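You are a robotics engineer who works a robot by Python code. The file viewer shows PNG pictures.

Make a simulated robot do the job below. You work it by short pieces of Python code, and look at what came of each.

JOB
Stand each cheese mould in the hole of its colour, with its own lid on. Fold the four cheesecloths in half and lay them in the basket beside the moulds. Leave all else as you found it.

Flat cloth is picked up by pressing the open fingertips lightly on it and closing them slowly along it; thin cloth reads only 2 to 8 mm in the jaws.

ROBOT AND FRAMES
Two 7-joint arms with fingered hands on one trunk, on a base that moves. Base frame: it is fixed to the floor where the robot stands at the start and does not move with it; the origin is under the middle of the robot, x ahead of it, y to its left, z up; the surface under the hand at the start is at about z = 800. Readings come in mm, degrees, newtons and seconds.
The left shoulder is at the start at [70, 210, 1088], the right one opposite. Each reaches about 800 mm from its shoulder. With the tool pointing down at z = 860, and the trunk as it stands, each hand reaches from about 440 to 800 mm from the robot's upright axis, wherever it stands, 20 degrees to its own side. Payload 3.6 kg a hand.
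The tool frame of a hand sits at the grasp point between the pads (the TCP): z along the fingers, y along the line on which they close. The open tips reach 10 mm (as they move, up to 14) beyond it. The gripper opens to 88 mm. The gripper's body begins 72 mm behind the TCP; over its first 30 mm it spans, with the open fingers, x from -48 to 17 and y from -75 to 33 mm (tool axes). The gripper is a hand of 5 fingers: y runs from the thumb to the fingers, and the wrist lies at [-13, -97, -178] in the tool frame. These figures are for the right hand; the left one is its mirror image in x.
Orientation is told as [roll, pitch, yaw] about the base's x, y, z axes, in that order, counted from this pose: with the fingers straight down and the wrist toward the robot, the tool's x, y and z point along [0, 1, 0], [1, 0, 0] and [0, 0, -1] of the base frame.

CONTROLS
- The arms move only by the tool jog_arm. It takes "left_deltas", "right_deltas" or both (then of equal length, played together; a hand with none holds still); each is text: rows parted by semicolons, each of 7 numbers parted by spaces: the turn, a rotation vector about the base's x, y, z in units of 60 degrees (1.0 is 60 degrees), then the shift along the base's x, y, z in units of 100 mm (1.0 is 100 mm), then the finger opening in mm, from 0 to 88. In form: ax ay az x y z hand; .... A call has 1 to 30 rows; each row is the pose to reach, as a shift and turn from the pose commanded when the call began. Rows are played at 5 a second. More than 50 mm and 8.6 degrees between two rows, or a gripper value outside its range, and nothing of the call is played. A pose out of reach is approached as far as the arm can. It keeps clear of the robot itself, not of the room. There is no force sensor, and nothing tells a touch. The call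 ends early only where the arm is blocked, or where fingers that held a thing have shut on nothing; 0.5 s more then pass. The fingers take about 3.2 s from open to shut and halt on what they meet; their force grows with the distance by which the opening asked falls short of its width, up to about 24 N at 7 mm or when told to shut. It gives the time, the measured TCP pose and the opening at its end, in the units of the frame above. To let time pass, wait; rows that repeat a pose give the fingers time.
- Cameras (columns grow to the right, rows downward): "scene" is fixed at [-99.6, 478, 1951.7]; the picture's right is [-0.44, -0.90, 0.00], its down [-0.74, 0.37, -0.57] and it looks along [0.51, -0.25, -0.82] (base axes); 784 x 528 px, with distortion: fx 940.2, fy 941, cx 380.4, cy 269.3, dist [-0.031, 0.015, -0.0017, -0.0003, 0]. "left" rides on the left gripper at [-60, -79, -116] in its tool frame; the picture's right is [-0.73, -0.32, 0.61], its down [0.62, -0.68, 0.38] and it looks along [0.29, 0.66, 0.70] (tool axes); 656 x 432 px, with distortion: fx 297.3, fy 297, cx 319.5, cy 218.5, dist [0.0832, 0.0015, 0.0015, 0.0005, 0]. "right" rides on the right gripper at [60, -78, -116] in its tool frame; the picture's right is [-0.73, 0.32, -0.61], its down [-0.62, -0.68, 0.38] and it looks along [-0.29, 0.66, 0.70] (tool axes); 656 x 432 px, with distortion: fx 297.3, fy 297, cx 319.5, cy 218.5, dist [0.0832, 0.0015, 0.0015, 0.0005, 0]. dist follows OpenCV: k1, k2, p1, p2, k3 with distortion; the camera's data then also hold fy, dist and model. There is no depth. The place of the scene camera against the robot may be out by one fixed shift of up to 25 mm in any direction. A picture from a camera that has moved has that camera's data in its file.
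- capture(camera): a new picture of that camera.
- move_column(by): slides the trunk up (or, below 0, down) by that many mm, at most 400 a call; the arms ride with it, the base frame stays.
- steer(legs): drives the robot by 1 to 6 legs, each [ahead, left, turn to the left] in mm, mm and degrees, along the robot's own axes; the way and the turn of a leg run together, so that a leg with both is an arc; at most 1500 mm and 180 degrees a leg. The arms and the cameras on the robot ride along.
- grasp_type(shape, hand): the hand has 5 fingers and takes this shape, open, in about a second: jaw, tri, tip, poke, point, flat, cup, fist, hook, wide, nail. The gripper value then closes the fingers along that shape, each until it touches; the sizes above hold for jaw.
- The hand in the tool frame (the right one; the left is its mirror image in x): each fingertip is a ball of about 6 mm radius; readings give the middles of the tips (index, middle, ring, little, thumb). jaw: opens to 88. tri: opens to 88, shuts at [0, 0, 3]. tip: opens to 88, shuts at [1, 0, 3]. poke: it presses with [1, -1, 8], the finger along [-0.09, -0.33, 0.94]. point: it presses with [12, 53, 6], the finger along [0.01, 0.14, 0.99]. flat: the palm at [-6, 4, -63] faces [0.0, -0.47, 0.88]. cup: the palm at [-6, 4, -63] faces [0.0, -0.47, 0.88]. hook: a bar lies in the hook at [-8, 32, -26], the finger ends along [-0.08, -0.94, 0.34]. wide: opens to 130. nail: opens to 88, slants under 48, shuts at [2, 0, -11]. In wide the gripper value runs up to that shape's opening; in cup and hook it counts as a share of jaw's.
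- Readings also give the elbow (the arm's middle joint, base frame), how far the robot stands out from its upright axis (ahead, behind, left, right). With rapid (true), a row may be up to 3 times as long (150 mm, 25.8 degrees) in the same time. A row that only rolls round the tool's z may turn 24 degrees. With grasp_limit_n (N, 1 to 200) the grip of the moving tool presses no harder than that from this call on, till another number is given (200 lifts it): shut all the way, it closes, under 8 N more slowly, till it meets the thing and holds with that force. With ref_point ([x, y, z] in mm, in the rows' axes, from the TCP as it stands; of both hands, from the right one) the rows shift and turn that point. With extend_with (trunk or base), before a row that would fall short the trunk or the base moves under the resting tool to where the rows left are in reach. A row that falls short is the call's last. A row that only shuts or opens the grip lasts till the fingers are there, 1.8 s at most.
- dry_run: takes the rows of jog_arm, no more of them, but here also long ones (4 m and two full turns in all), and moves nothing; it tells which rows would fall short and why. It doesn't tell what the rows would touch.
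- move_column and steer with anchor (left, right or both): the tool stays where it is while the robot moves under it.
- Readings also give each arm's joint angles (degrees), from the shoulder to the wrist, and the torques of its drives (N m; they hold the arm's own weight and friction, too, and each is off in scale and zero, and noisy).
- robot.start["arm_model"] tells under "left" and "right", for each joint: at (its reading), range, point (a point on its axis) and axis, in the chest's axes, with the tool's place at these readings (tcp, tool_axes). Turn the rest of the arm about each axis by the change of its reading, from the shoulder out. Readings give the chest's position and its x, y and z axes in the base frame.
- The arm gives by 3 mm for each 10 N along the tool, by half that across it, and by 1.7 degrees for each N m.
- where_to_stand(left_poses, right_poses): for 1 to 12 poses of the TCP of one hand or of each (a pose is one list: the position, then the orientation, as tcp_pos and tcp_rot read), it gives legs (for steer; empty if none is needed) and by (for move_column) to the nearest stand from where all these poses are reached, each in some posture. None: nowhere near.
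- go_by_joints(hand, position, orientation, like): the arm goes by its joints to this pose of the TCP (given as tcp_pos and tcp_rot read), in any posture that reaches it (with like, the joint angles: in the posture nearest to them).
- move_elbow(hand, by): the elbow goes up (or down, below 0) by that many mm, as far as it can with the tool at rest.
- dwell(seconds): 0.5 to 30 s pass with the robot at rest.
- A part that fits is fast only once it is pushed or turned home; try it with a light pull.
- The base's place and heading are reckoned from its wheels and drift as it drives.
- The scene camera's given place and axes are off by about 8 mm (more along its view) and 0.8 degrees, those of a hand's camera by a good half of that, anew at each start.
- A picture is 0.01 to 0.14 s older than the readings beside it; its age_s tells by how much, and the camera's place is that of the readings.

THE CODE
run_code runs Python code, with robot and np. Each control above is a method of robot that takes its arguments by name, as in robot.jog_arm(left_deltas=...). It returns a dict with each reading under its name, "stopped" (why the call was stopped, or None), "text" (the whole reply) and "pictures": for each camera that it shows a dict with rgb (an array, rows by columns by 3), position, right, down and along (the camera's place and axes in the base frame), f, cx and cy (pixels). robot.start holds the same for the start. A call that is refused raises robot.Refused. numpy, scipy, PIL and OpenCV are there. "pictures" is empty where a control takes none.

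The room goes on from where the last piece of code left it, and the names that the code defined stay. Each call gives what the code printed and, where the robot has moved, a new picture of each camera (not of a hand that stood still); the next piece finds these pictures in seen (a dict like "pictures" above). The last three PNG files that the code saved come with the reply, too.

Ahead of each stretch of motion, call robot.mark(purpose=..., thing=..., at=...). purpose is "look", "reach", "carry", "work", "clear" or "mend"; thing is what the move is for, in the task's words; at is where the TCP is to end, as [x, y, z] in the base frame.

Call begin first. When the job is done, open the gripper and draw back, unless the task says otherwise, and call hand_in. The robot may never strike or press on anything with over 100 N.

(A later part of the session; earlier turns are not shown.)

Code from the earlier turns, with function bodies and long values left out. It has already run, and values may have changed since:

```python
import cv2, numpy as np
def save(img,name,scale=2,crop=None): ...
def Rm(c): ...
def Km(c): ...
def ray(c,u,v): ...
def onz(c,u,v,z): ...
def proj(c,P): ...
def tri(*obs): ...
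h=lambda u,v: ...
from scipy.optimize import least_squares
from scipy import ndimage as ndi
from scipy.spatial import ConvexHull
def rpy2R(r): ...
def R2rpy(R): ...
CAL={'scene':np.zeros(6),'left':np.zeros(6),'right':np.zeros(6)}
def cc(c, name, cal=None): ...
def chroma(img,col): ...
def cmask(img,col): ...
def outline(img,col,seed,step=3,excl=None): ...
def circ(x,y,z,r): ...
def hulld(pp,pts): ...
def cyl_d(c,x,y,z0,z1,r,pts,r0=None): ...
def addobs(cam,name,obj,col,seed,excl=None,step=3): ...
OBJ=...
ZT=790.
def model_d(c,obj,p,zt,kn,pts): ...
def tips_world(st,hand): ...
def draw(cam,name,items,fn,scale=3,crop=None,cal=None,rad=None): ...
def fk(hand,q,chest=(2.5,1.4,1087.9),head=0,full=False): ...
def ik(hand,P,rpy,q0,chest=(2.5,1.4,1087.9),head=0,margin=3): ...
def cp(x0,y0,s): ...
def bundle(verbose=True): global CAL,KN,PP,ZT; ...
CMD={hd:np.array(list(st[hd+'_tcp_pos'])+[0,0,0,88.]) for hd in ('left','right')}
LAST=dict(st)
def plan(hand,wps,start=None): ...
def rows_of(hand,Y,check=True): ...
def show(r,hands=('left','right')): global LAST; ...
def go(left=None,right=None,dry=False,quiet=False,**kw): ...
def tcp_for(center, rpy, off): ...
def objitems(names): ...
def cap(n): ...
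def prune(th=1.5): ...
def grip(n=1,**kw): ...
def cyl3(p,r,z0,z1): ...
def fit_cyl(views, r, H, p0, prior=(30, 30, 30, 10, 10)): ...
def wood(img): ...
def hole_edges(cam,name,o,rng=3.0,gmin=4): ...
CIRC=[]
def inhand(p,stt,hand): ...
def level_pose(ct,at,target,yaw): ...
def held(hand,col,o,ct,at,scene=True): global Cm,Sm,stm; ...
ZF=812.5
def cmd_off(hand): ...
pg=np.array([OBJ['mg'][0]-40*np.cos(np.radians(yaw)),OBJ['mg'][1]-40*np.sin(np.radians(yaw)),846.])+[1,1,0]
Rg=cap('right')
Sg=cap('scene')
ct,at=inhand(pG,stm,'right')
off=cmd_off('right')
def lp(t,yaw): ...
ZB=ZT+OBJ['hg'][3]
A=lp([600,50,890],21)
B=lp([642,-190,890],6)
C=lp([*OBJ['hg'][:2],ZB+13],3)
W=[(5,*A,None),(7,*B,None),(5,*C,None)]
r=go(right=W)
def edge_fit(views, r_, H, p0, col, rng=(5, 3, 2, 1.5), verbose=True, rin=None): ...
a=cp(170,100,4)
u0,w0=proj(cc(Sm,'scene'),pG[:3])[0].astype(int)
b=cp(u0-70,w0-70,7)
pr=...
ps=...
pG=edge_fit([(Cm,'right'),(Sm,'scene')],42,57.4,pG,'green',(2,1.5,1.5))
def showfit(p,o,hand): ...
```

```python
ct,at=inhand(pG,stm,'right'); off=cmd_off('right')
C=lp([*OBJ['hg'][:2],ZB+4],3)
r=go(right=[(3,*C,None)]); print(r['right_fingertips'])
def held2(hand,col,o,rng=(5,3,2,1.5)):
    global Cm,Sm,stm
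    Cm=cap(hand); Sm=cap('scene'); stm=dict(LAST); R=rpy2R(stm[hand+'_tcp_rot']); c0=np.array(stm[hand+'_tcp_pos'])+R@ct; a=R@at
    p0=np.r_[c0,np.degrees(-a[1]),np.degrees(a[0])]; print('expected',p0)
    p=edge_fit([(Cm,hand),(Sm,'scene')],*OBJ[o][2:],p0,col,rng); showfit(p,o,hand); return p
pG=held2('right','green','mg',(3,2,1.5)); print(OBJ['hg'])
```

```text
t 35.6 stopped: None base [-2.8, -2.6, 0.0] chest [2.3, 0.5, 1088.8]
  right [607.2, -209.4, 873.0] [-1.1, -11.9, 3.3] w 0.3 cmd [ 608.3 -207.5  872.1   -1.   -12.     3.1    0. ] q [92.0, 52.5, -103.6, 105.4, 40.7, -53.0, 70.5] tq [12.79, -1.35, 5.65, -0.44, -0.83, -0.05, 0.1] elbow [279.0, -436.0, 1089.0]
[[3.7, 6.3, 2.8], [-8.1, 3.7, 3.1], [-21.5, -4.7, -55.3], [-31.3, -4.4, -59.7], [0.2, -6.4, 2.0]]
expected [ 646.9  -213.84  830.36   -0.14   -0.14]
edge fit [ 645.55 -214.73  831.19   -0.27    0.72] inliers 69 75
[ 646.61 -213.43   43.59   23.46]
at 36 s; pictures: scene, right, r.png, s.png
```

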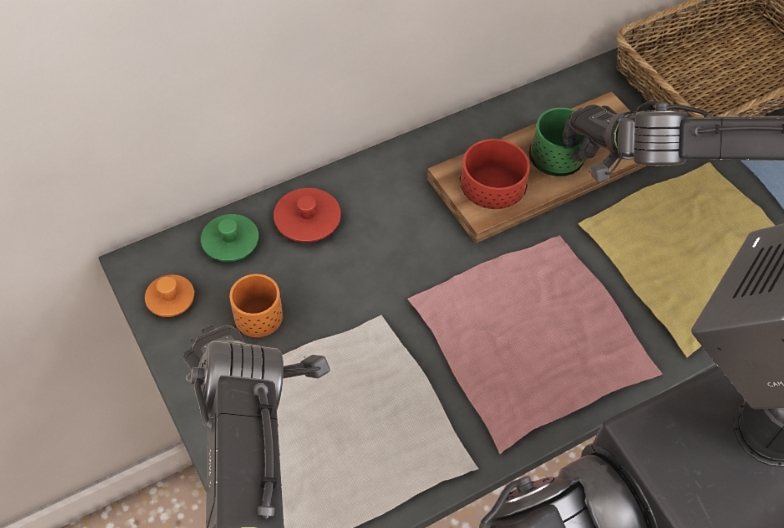

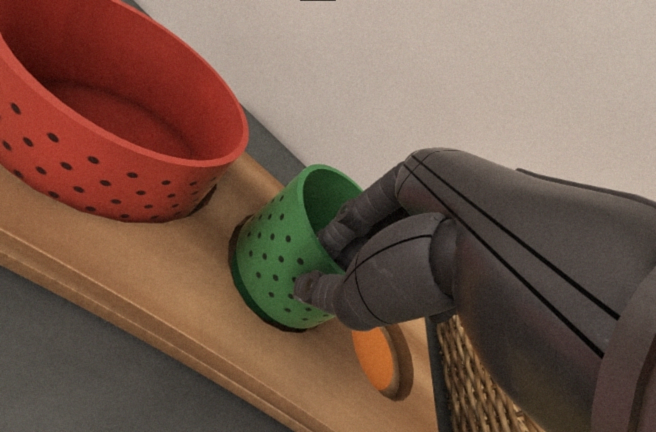

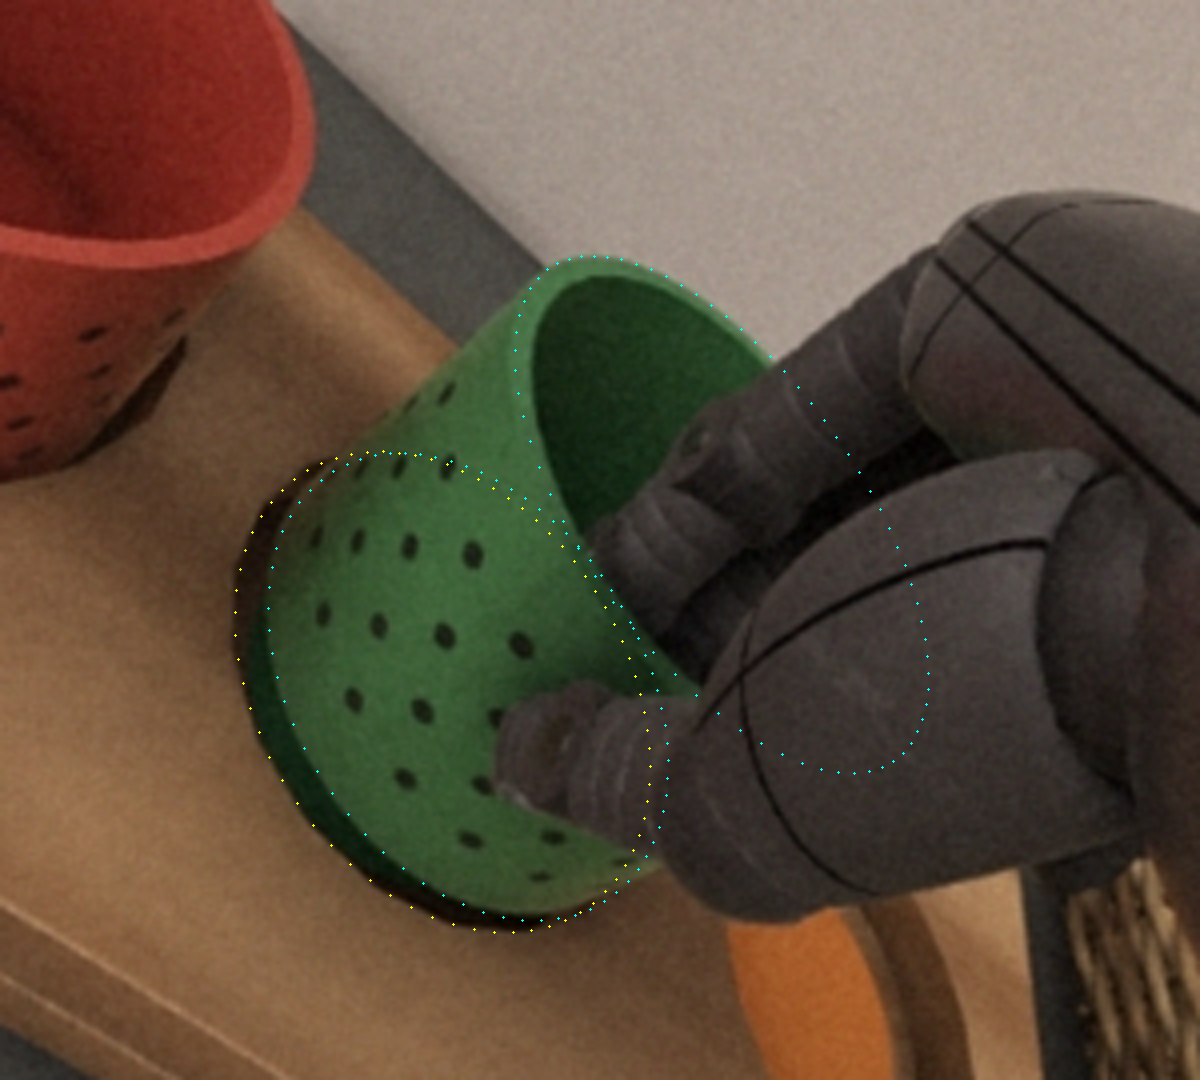

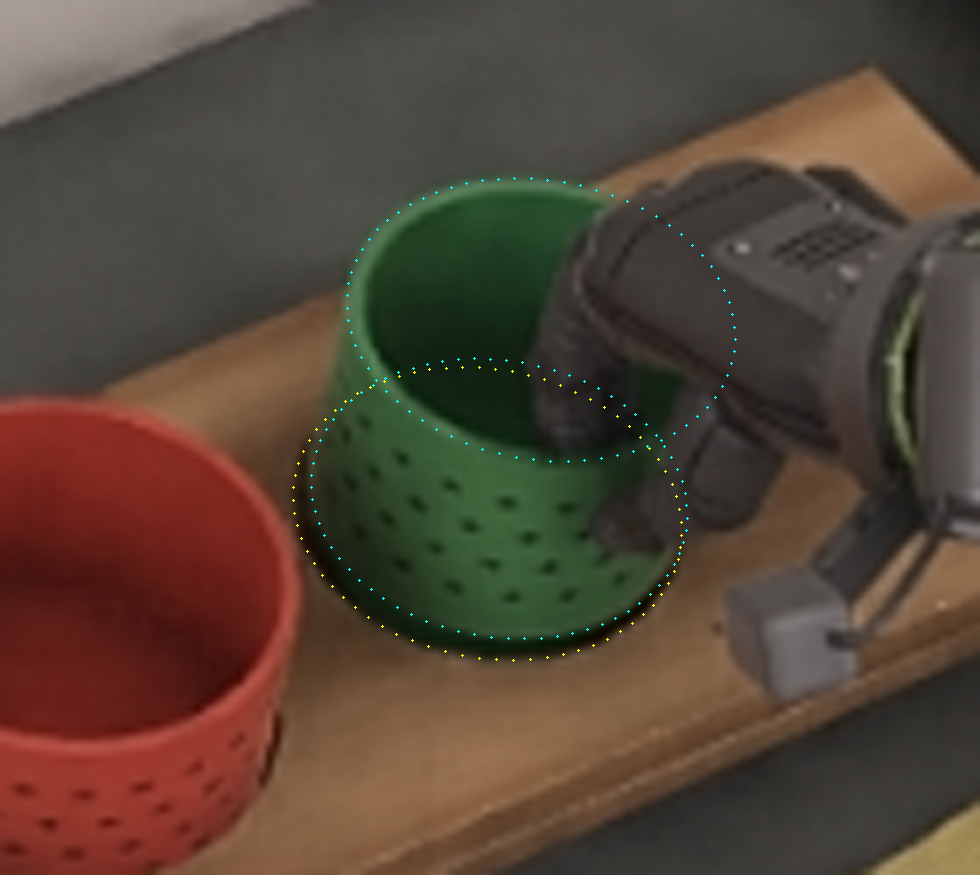

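```python
d=np.r_[OBJ['hg'][:2]-pG[:2],0]*0.9; P=CMD['right'][:3].copy()
r=go(right=[(2,P+d+[0,0,-2.5],None,None),(4,P+d+[0,0,ZF-pG[2]],None,None)]); print(r['right_fingertips'])
Cm=cap('right'); Sm=cap('scene')
showfit(np.r_[OBJ['hg'][:2],ZF,0,0],'mg','right')
```

```text
t 37.2 stopped: None base [-2.8, -2.6, 0.0] chest [1.2, 0.7, 1088.9]
  right [607.3, -207.6, 856.8] [-1.1, -12.1, 3.3] w 0.7 cmd [ 609.3 -206.3  853.4   -1.   -12.     3.1    0. ] q [89.5, 51.8, -103.5, 104.4, 37.9, -52.0, 72.1] tq [9.57, -1.42, 4.02, -0.53, -0.28, -0.03, -0.07] elbow [282.0, -434.0, 1080.0]
[[4.1, 5.3, 3.1], [-8.1, 3.7, 3.1], [-21.5, -4.7, -55.3], [-31.3, -4.4, -59.7], [-1.1, -6.3, 2.6]]
at 37 s; pictures: scene, right, r.png, s.png
```

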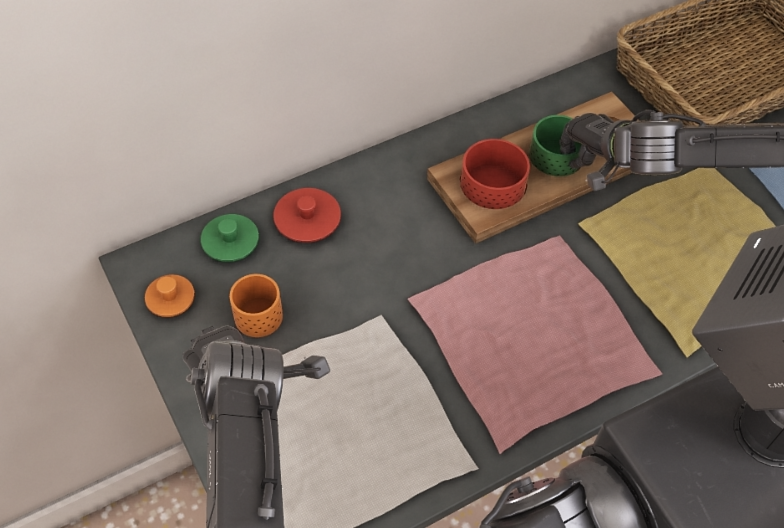

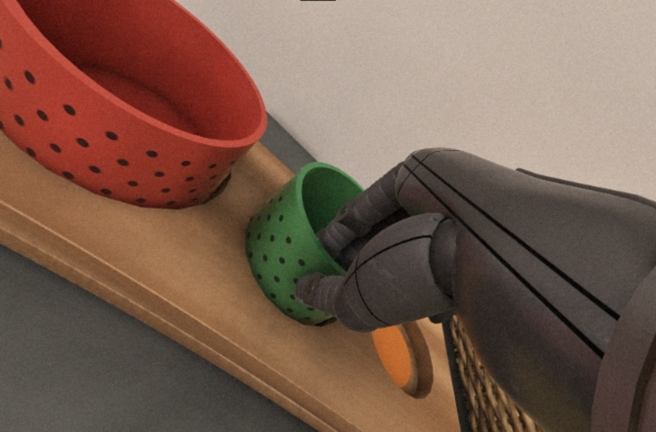

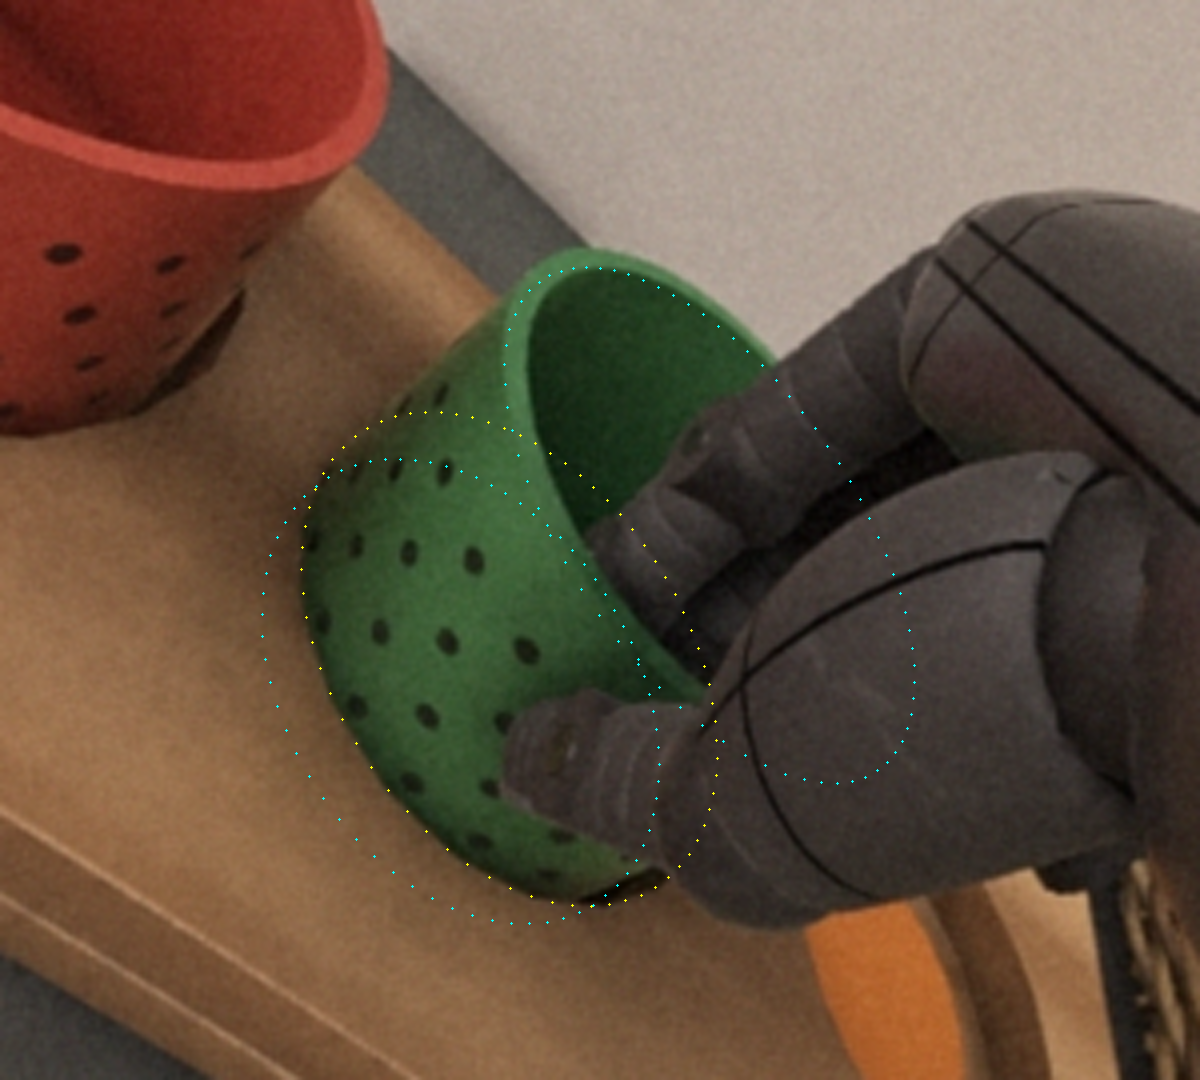

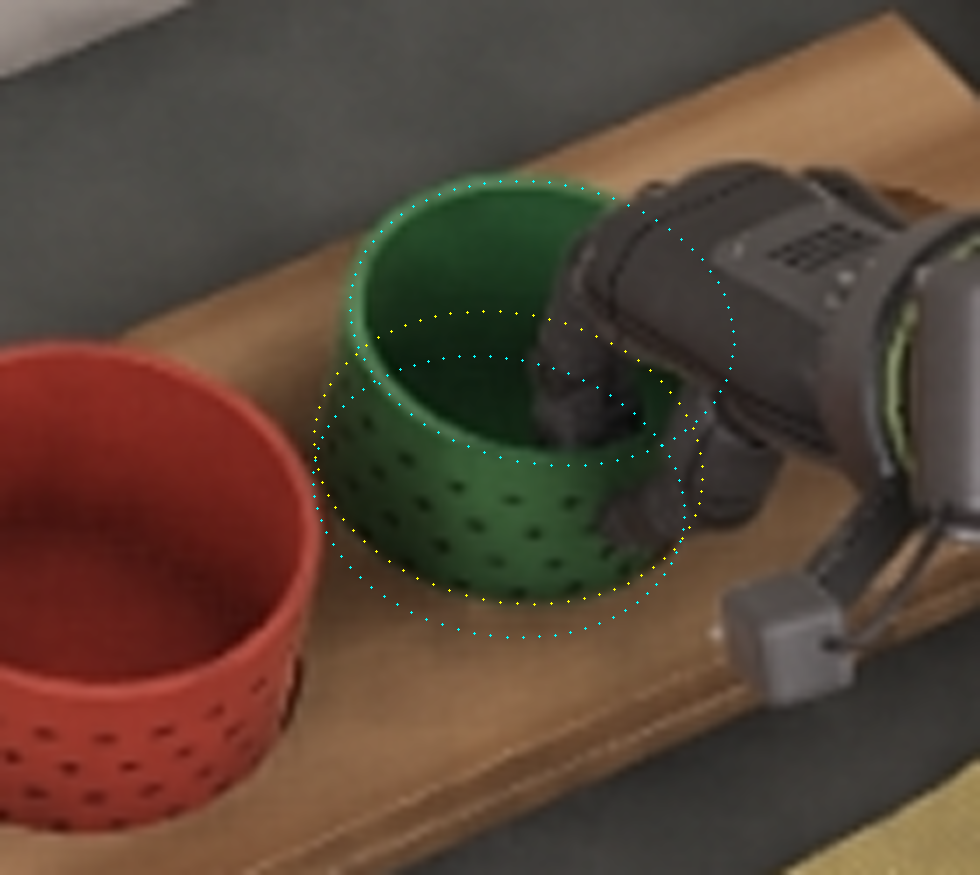

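```python
P=CMD['right'][:3].copy()
robot.mark(purpose='clear',thing='green cheese mould',at=[float(P[0]-4),float(P[1]+5),895.])
r=grip(right=24,quiet=True)
qR=LAST['right_joint angles']
for yaw in (35,42,50):
  for pit in (-10,-14):
    pg=np.array([OBJ['mo'][0]-32*np.cos(np.radians(yaw)),OBJ['mo'][1]-32*np.sin(np.radians(yaw)),847.])
    print(yaw,pit,pg,ik('right',pg,[0,pit,yaw],[85,-10,-100,55,50,-50,50],margin=0))
yaw=42; rg=[0,-11,yaw]
pg=np.array([OBJ['mo'][0]-32*np.cos(np.radians(yaw)),OBJ['mo'][1]-32*np.sin(np.radians(yaw)),847.])+[1,1,0]
W=[(4,P+[-4,4,42],None,28),(7,[575,60,900],[0,-11,22],30),(8,pg+[0,-1,34],rg,30),(4,pg,None,28)]
go(right=W,dry=True);
```

```text
35 -10 [563.28 298.26 847.  ] (array([ 77., -23., -90.,  46.,  44., -47.,  49.]), 12.8)
35 -14 [563.28 298.26 847.  ] (array([ 76., -23., -90.,  47.,  38., -46.,  53.]), 6.6)
42 -10 [565.71 295.2  847.  ] (array([ 78., -23., -90.,  43.,  52., -42.,  37.]), 8.0)
42 -14 [565.71 295.2  847.  ] (array([ 77., -23., -90.,  44.,  47., -41.,  41.]), 1.0)
50 -10 [568.92 292.1  847.  ] (array([ 78., -23., -90.,  39.,  65., -38.,  21.]), 5.5)
50 -14 [568.92 292.1  847.  ] (array([ 79., -22., -93.,  41.,  63., -34.,  25.]), 0.0)
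right hand would fall short: row 20, 21, 22, 23 (row 20: joint 2 at its end (1 is at the shoulder); short by 7.0 mm and 0.0 degrees; no clear posture reaches the last pose from here; it does with the base 100.0 mm ahead and 0.0 to the left; it does with the tool turned by [10.0, -11.0, 0.0] degrees about the base axes; with extend_with the robot looks for a place from which the rows are in reach)
right fingertips at the last pose, as now bent (base frame): [[575.0, 313.0, 847.0], [584.0, 302.0, 848.0], [569.0, 270.0, 893.0], [574.0, 261.0, 898.0], [552.0, 283.0, 842.0]]
at 39 s; pictures: scene, right
```

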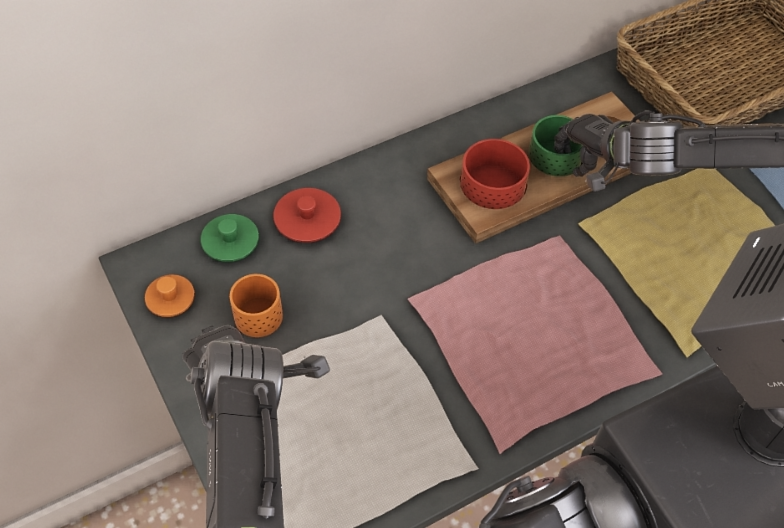

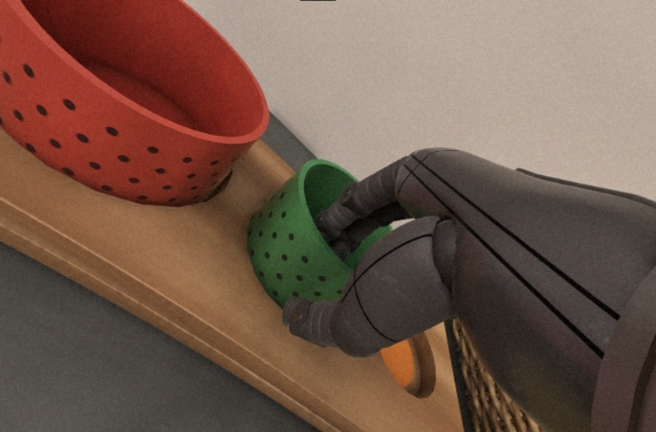

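```python
robot.mark(purpose='clear',thing='green cheese mould',at=[450.,-350.,960.])
r=go(right=[(4,P+[-5,0,44],None,30),(8,[450,-350,960],[0,0,0],60)])
qL=LAST['left_joint angles']
for dy in (-110,-130,-150):
  ch=(2.5,1.4+dy,1088); print(dy)
  for n,p,r_ in [('mo',[558,308,847],[0,-11,15]),('ho',[625,-297,857],[0,-11,-35]),('lo',[673,418,830],[0,-12,28]),('lg',[732,304,830],[0,-12,18]),('lr',[721,183,830],[0,-12,8]),('plo',[651,-315,895],[0,-12,-35])]:
    print(' ',n,ik('left',p,r_,[80,20,-85,70,55,-50,40],ch,margin=2))
Sg=cap('scene')
draw(Sg,'scene',[(circ(*OBJ['hr'][:2],ZF+57.4,50),(0,255,255)),(circ(*OBJ['hg'][:2],ZF+57.4,42),(0,255,255))]+objitems(['ho']),'s.png',6,(420,80,680,250))
```

```text
t 41.9 stopped: None base [-2.8, -2.6, 0.0] chest [1.5, 0.0, 1087.3]
  right [448.7, -351.8, 961.0] [0.0, 0.2, 0.0] w 61.2 cmd [ 450. -350.  960.    0.    0.    0.   60.] q [107.0, 88.8, -96.6, 125.7, 73.5, -69.1, 40.1] tq [6.45, -3.71, 5.39, -1.3, -0.5, 0.1, -0.05] elbow [105.0, -516.0, 1095.0]
-110
  mo (array([ 73.,  77., -86., 104.,  41., -48.,  63.]), 0.0)
  ho (array([ 79.,  -8., -87.,  54.,  51., -46.,  39.]), 0.0)
  lo (array([ 74.,  54., -83.,  54.,  53., -39.,  45.]), 0.0)
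  lg (array([ 76.,  41., -83.,  48.,  54., -39.,  41.]), 0.0)
  lr (array([ 75.,  40., -84.,  65.,  45., -45.,  51.]), 0.0)
  plo (array([ 83., -16., -84.,  38.,  59., -44.,  28.]), 0.0)
-130
  mo (array([ 73.,  78., -86., 101.,  43., -45.,  59.]), 0.0)
  ho (array([ 79.,  -3., -87.,  60.,  50., -47.,  40.]), 0.0)
  lo (array([ 74.,  54., -82.,  48.,  58., -37.,  39.]), 0.0)
  lg (array([ 76.,  41., -82.,  44.,  58., -37.,  35.]), 0.0)
  lr (array([ 75.,  41., -84.,  64.,  47., -43.,  48.]), 0.0)
  plo (array([ 83., -10., -84.,  46.,  58., -45.,  31.]), 0.0)
-150
  mo (array([ 73.,  79., -87.,  99.,  46., -43.,  56.]), 0.0)
  ho (array([ 79.,   1., -87.,  64.,  50., -47.,  41.]), 0.0)
  lo (array([ 74.,  52., -80.,  41.,  63., -35.,  30.]), 0.0)
  lg (array([ 75.,  40., -80.,  38.,  62., -35.,  28.]), 0.0)
  lr (array([ 75.,  43., -84.,  62.,  50., -41.,  45.]), 0.0)
  plo (array([ 83.,  -6., -85.,  52.,  57., -46.,  32.]), 0.0)
at 42 s; pictures: scene, right, s.png
```

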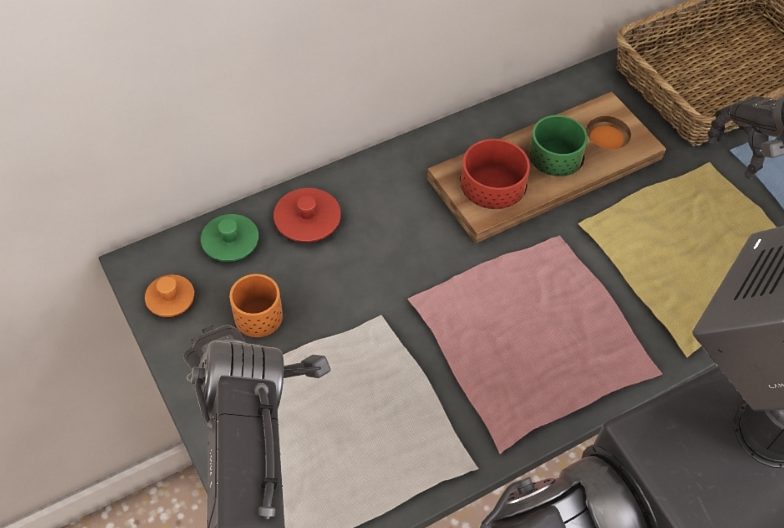

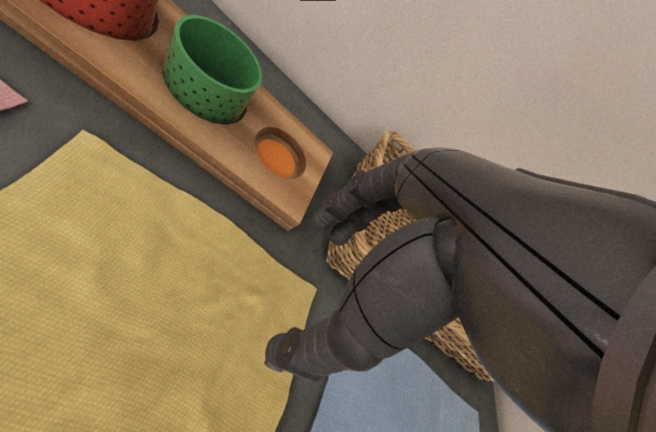

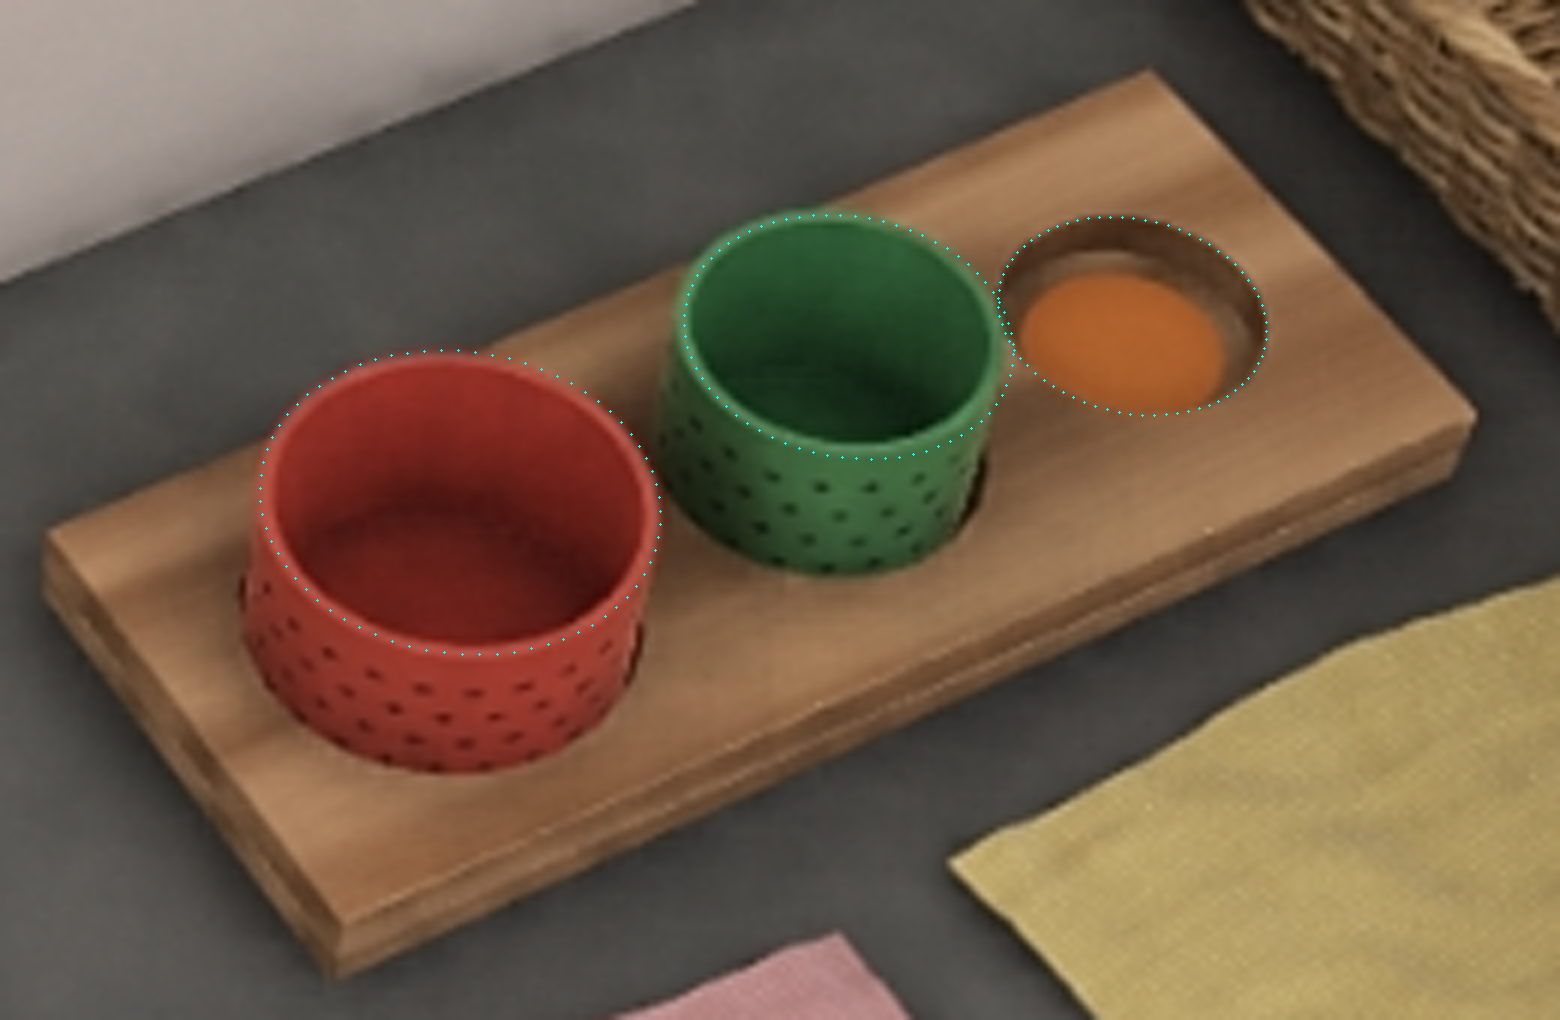

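```python
Rp0=seen['right']; Sp0=Sg
yaw=5; rg=[0,-10,yaw]
pg=np.array([OBJ['mo'][0]-32*np.cos(np.radians(yaw)),OBJ['mo'][1]-32*np.sin(np.radians(yaw)),846.5])
W=[(11,pg+[-2,0,36],rg,30)]
go(left=W+[(4,pg,None,26)],dry=True)
robot.mark(purpose='reach',thing='orange cheese mould',at=[float(v) for v in pg])
r=robot.grasp_type(shape='tri',hand='left'); CMD['left'][6]=88
r=go(left=W); print(r['left_fingertips'])
Lg=cap('left')
draw(Lg,'left',objitems(['mo','lr','lg','lo'])+[(tips_world(LAST,'left'),(255,0,255))],'l.png',2,rad=6)
```

```text
every row is in reach
left fingertips at the last pose, as now bent (base frame): [[605.0, 312.0, 854.0], [605.0, 326.0, 853.0], [604.0, 340.0, 856.0], [598.0, 353.0, 871.0], [508.0, 309.0, 838.0]]
t 46.3 stopped: None base [-2.8, -2.6, 0.0] chest [2.2, -0.2, 1087.3]
  left [554.5, 312.9, 883.3] [0.0, -9.6, 4.7] w 27.5 cmd [555.6 313.8 882.5   0.  -10.    5.   30. ] q [-47.3, 122.8, 26.7, 114.1, 43.5, -38.1, 87.1] tq [9.66, 4.17, 4.71, -2.09, -0.27, 0.11, 0.04] elbow [218.0, 461.0, 1189.0]
[[-7.0, 21.0, 3.4], [7.2, 20.9, 4.5], [20.7, -6.2, -47.1], [31.1, -7.2, -53.1], [-0.2, -22.0, 2.6]]
at 46 s; pictures: scene, left, l.png
```

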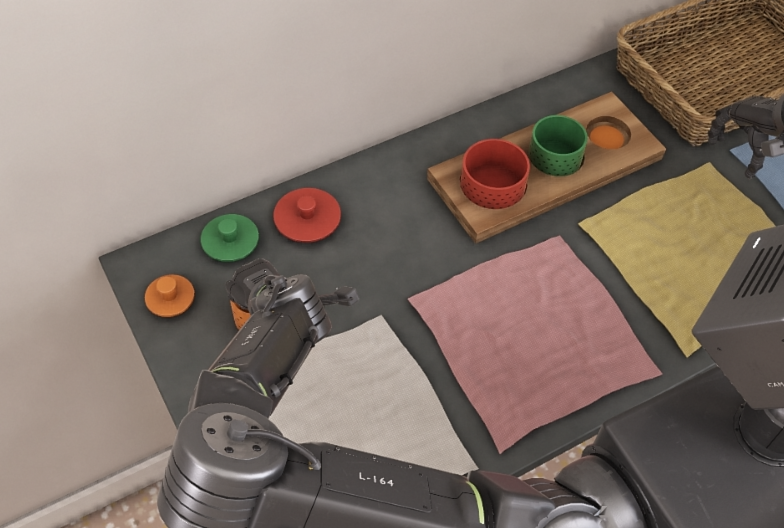

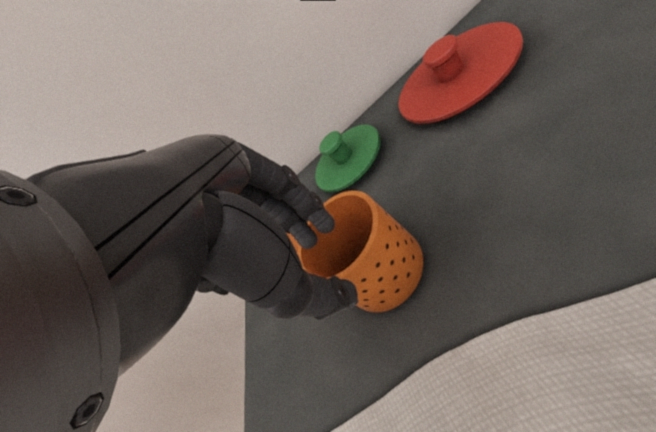

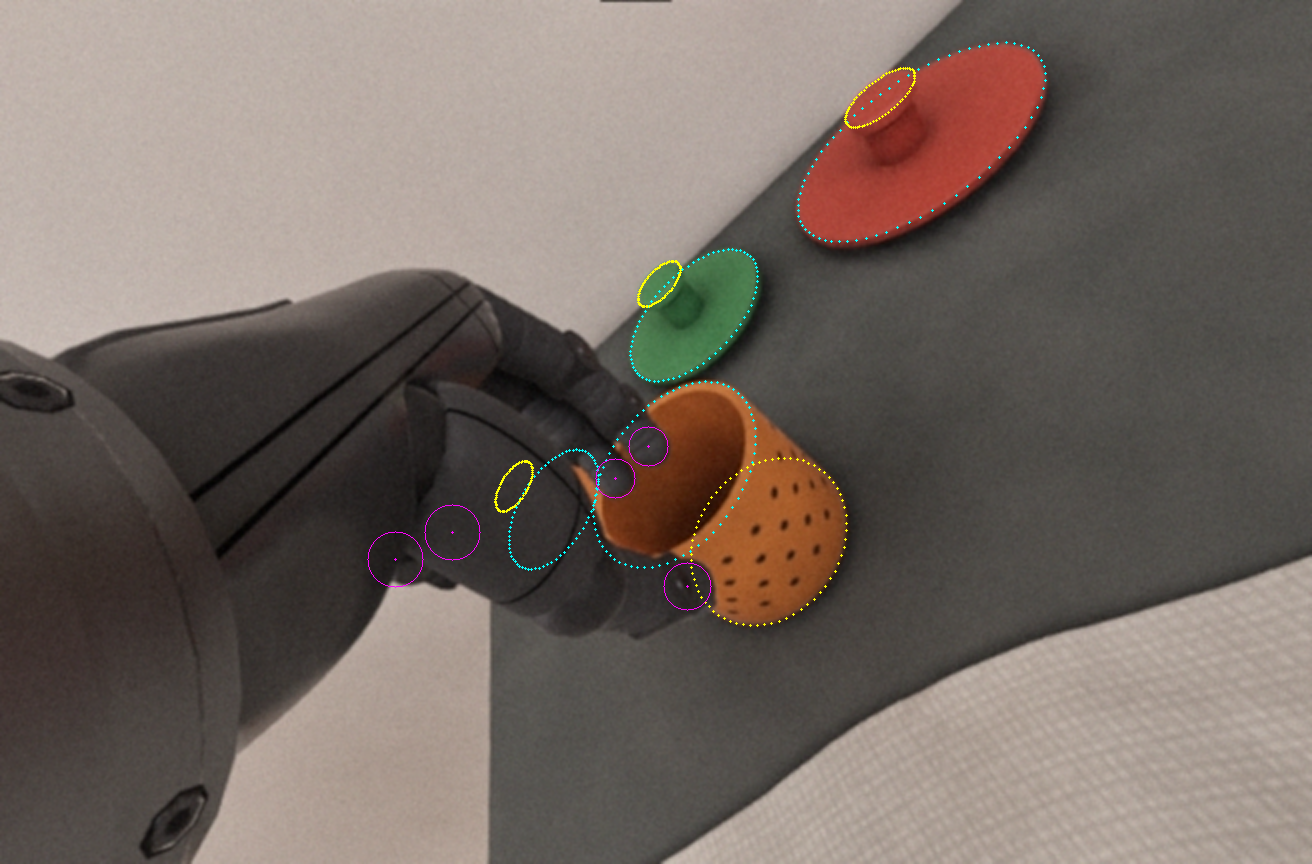

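```python
addobs(Lg,'left','mo','orange',(400,280),lambda u,v:u<362 and v>200 or u<328); addobs(Lg,'left','lg','green',(360,150)); addobs(Lg,'left','lr','red',(480,60))
prune(2); bundle(False); print(ZT,CAL,OBJ)
qL=np.array(LAST['left_joint angles'])
def jpath(q0,q1,ch):
    for t in np.linspace(0,1,9):
        q=q0+(q1-q0)*t; P,R=fk('left',q,ch); print('  ',round(t,2),P.round(0),R2rpy(R).round(0))
ch=(2.5,1.4-130,1088)
q0,e=ik('left',[555,183,900],[0,-10,5],qL,ch); print(q0,e)
q1,e=ik('left',[600,-200,935],[0,-11,-28],[85,10,-87,70,55,-50,40],ch); print(q1,e); jpath(q0,q1,ch)
ch=(2.5,1.4,1088)
q1,e=ik('left',[555,313,883],[0,-10,5],[73,60,-86,104,41,-48,63],ch); print(q1,e); jpath(qL,q1,ch)
q1,e=ik('left',[555,313,883],[0,-10,5],[110,60,-126,114,41,-38,87],ch); print(q1,e); jpath(qL,q1,ch)
```

```text
left lg 3 60
802.4381612186189 {'scene': array([-3.71, 17.02,  5.8 , -0.01, -0.61,  0.42]), 'left': array([-1.2 ,  7.72, -6.84,  0.55, -0.22, -0.75]), 'right': array([ 0.97, -0.88,  2.86,  0.07, -0.05, -0.04])} {'mr': array([629.69,  51.05,  49.96,  57.51]), 'mg': array([582.15, 177.11,  41.99,  57.4 ]), 'mo': array([589.47, 316.65,  33.97,  57.57]), 'lr': array([721.66, 182.81,  51.01,   8.13]), 'lg': array([732.16, 304.08,  42.94,   8.11]), 'lo': array([673.34, 418.52,  34.92,   8.26]), 'hr': array([641.95, -95.37,  51.5 ,  23.5 ]), 'hg': array([ 646.59, -213.39,   43.59,   23.49]), 'ho': array([ 650.87, -315.18,   35.78,   23.49]), 'mr2': array([681.29,  77.52,  50.09,  57.13])}
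[-45. 123.  26. 114.  46. -38.  85.] 0.0
[ 87.  16. -86.  88.  51. -60.  53.] 0.0
   0.0 [555. 186. 899.] [  0. -10.   5.]
   0.12 [537. 304. 915.] [ -3. -13.  21.]
   0.25 [512. 360. 887.] [ -9. -11.  32.]
   0.38 [511. 345. 836.] [-17.  -5.  36.]
   0.5 [542. 266. 798.] [-23.   1.  32.]
   0.62 [585. 146. 797.] [-28.   2.  20.]
   0.75 [613.  11. 831.] [-27.  -1.   5.]
   0.88 [ 614. -112.  883.] [-18.  -6. -11.]
   1.0 [ 598. -202.  933.] [ -0. -11. -28.]
[ 77.  71. -84. 114.  44. -58.  61.] 0.0
   0.0 [553. 314. 887.] [ -0. -10.   5.]
   0.12 [538. 400. 913.] [  3. -13.  13.]
   0.25 [514. 458. 920.] [  3. -14.  21.]
   0.38 [493. 486. 908.] [  0. -13.  26.]
   0.5 [485. 484. 888.] [ -3. -11.  28.]
   0.62 [493. 456. 868.] [-5. -9. 26.]
   0.75 [511. 412. 859.] [-6. -8. 21.]
   0.88 [533. 361. 864.] [-4. -8. 14.]
   1.0 [552. 313. 881.] [  0. -10.   5.]
[ 116.   66. -131.  114.   45.  -47.   75.] 0.0
   0.0 [553. 314. 887.] [ -0. -10.   5.]
   0.12 [530. 417. 913.] [  1. -13.  16.]
   0.25 [497. 477. 909.] [ -2. -13.  26.]
   0.38 [476. 490. 882.] [ -7. -10.  32.]
   0.5 [479. 461. 852.] [-13.  -7.  32.]
   0.62 [497. 408. 834.] [-16.  -5.  27.]
   0.75 [520. 351. 835.] [-15.  -5.  19.]
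   0.88 [538. 313. 851.] [-10.  -7.  11.]
   1.0 [552. 310. 880.] [ 0. -9.  5.]
at 46 s; pictures: none, as the robot has not moved
```

```python
off=cmd_off('left'); pg2=pg+[off[0],off[1],0]
r=go(left=[(4,pg2,None,26)],quiet=True)
r=grip(left=0,grasp_limit_n=16); print(r['left_fingertips'])
ct,at=inhand(np.r_[OBJ['mo'][:2],ZT,0,0],LAST,'left')
robot.mark(purpose='carry',thing='orange cheese mould',at=[625.,-297.,858.])
r=go(left=[(3,pg2+[-6,0,28],None,None),(4,pg2+[-50,0,60],None,None)]); print(r['left_fingertips'])
pO=held2('left','orange','mo',(6,4,2,1.5))
```

```text
t 49.5 stopped: None base [-2.8, -2.6, 0.0] chest [2.3, -0.2, 1087.3]
  left [557.6, 314.2, 847.5] [-0.2, -9.9, 5.2] w 0.0 cmd [558.7 314.8 846.5   0.  -10.    5.    0. ] q [-55.6, 122.7, 29.7, 112.1, 35.2, -38.0, 93.2] tq [9.69, 3.7, 5.04, -2.02, -0.32, 0.07, 0.07] elbow [231.0, 461.0, 1167.0]
[[-6.8, 5.6, 2.8], [4.8, 5.5, 3.0], [20.9, -6.0, -51.3], [30.2, -6.4, -55.5], [-0.7, -4.9, 2.5]]
t 51.4 stopped: None base [-2.8, -2.6, 0.0] chest [1.9, -0.1, 1087.3]
  left [507.5, 314.2, 907.5] [-0.2, -10.0, 5.2] w 0.0 cmd [508.7 314.8 906.5   0.  -10.    5.    0. ] q [-35.3, 114.0, 21.6, 125.3, 44.9, -45.2, 82.3] tq [7.91, 6.18, 4.92, -1.84, -0.32, 0.15, 0.04] elbow [170.0, 486.0, 1182.0]
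[[-6.8, 5.6, 2.8], [4.8, 5.5, 3.0], [21.2, -4.5, -55.3], [31.6, -4.2, -59.3], [-0.7, -4.9, 2.5]]
expected [539.45 316.66 862.49   0.01  -0.1 ]
edge fit [539.26 319.03 861.99   0.37   1.24] inliers 109 109
at 51 s; pictures: scene, left, r.png, s.png
```

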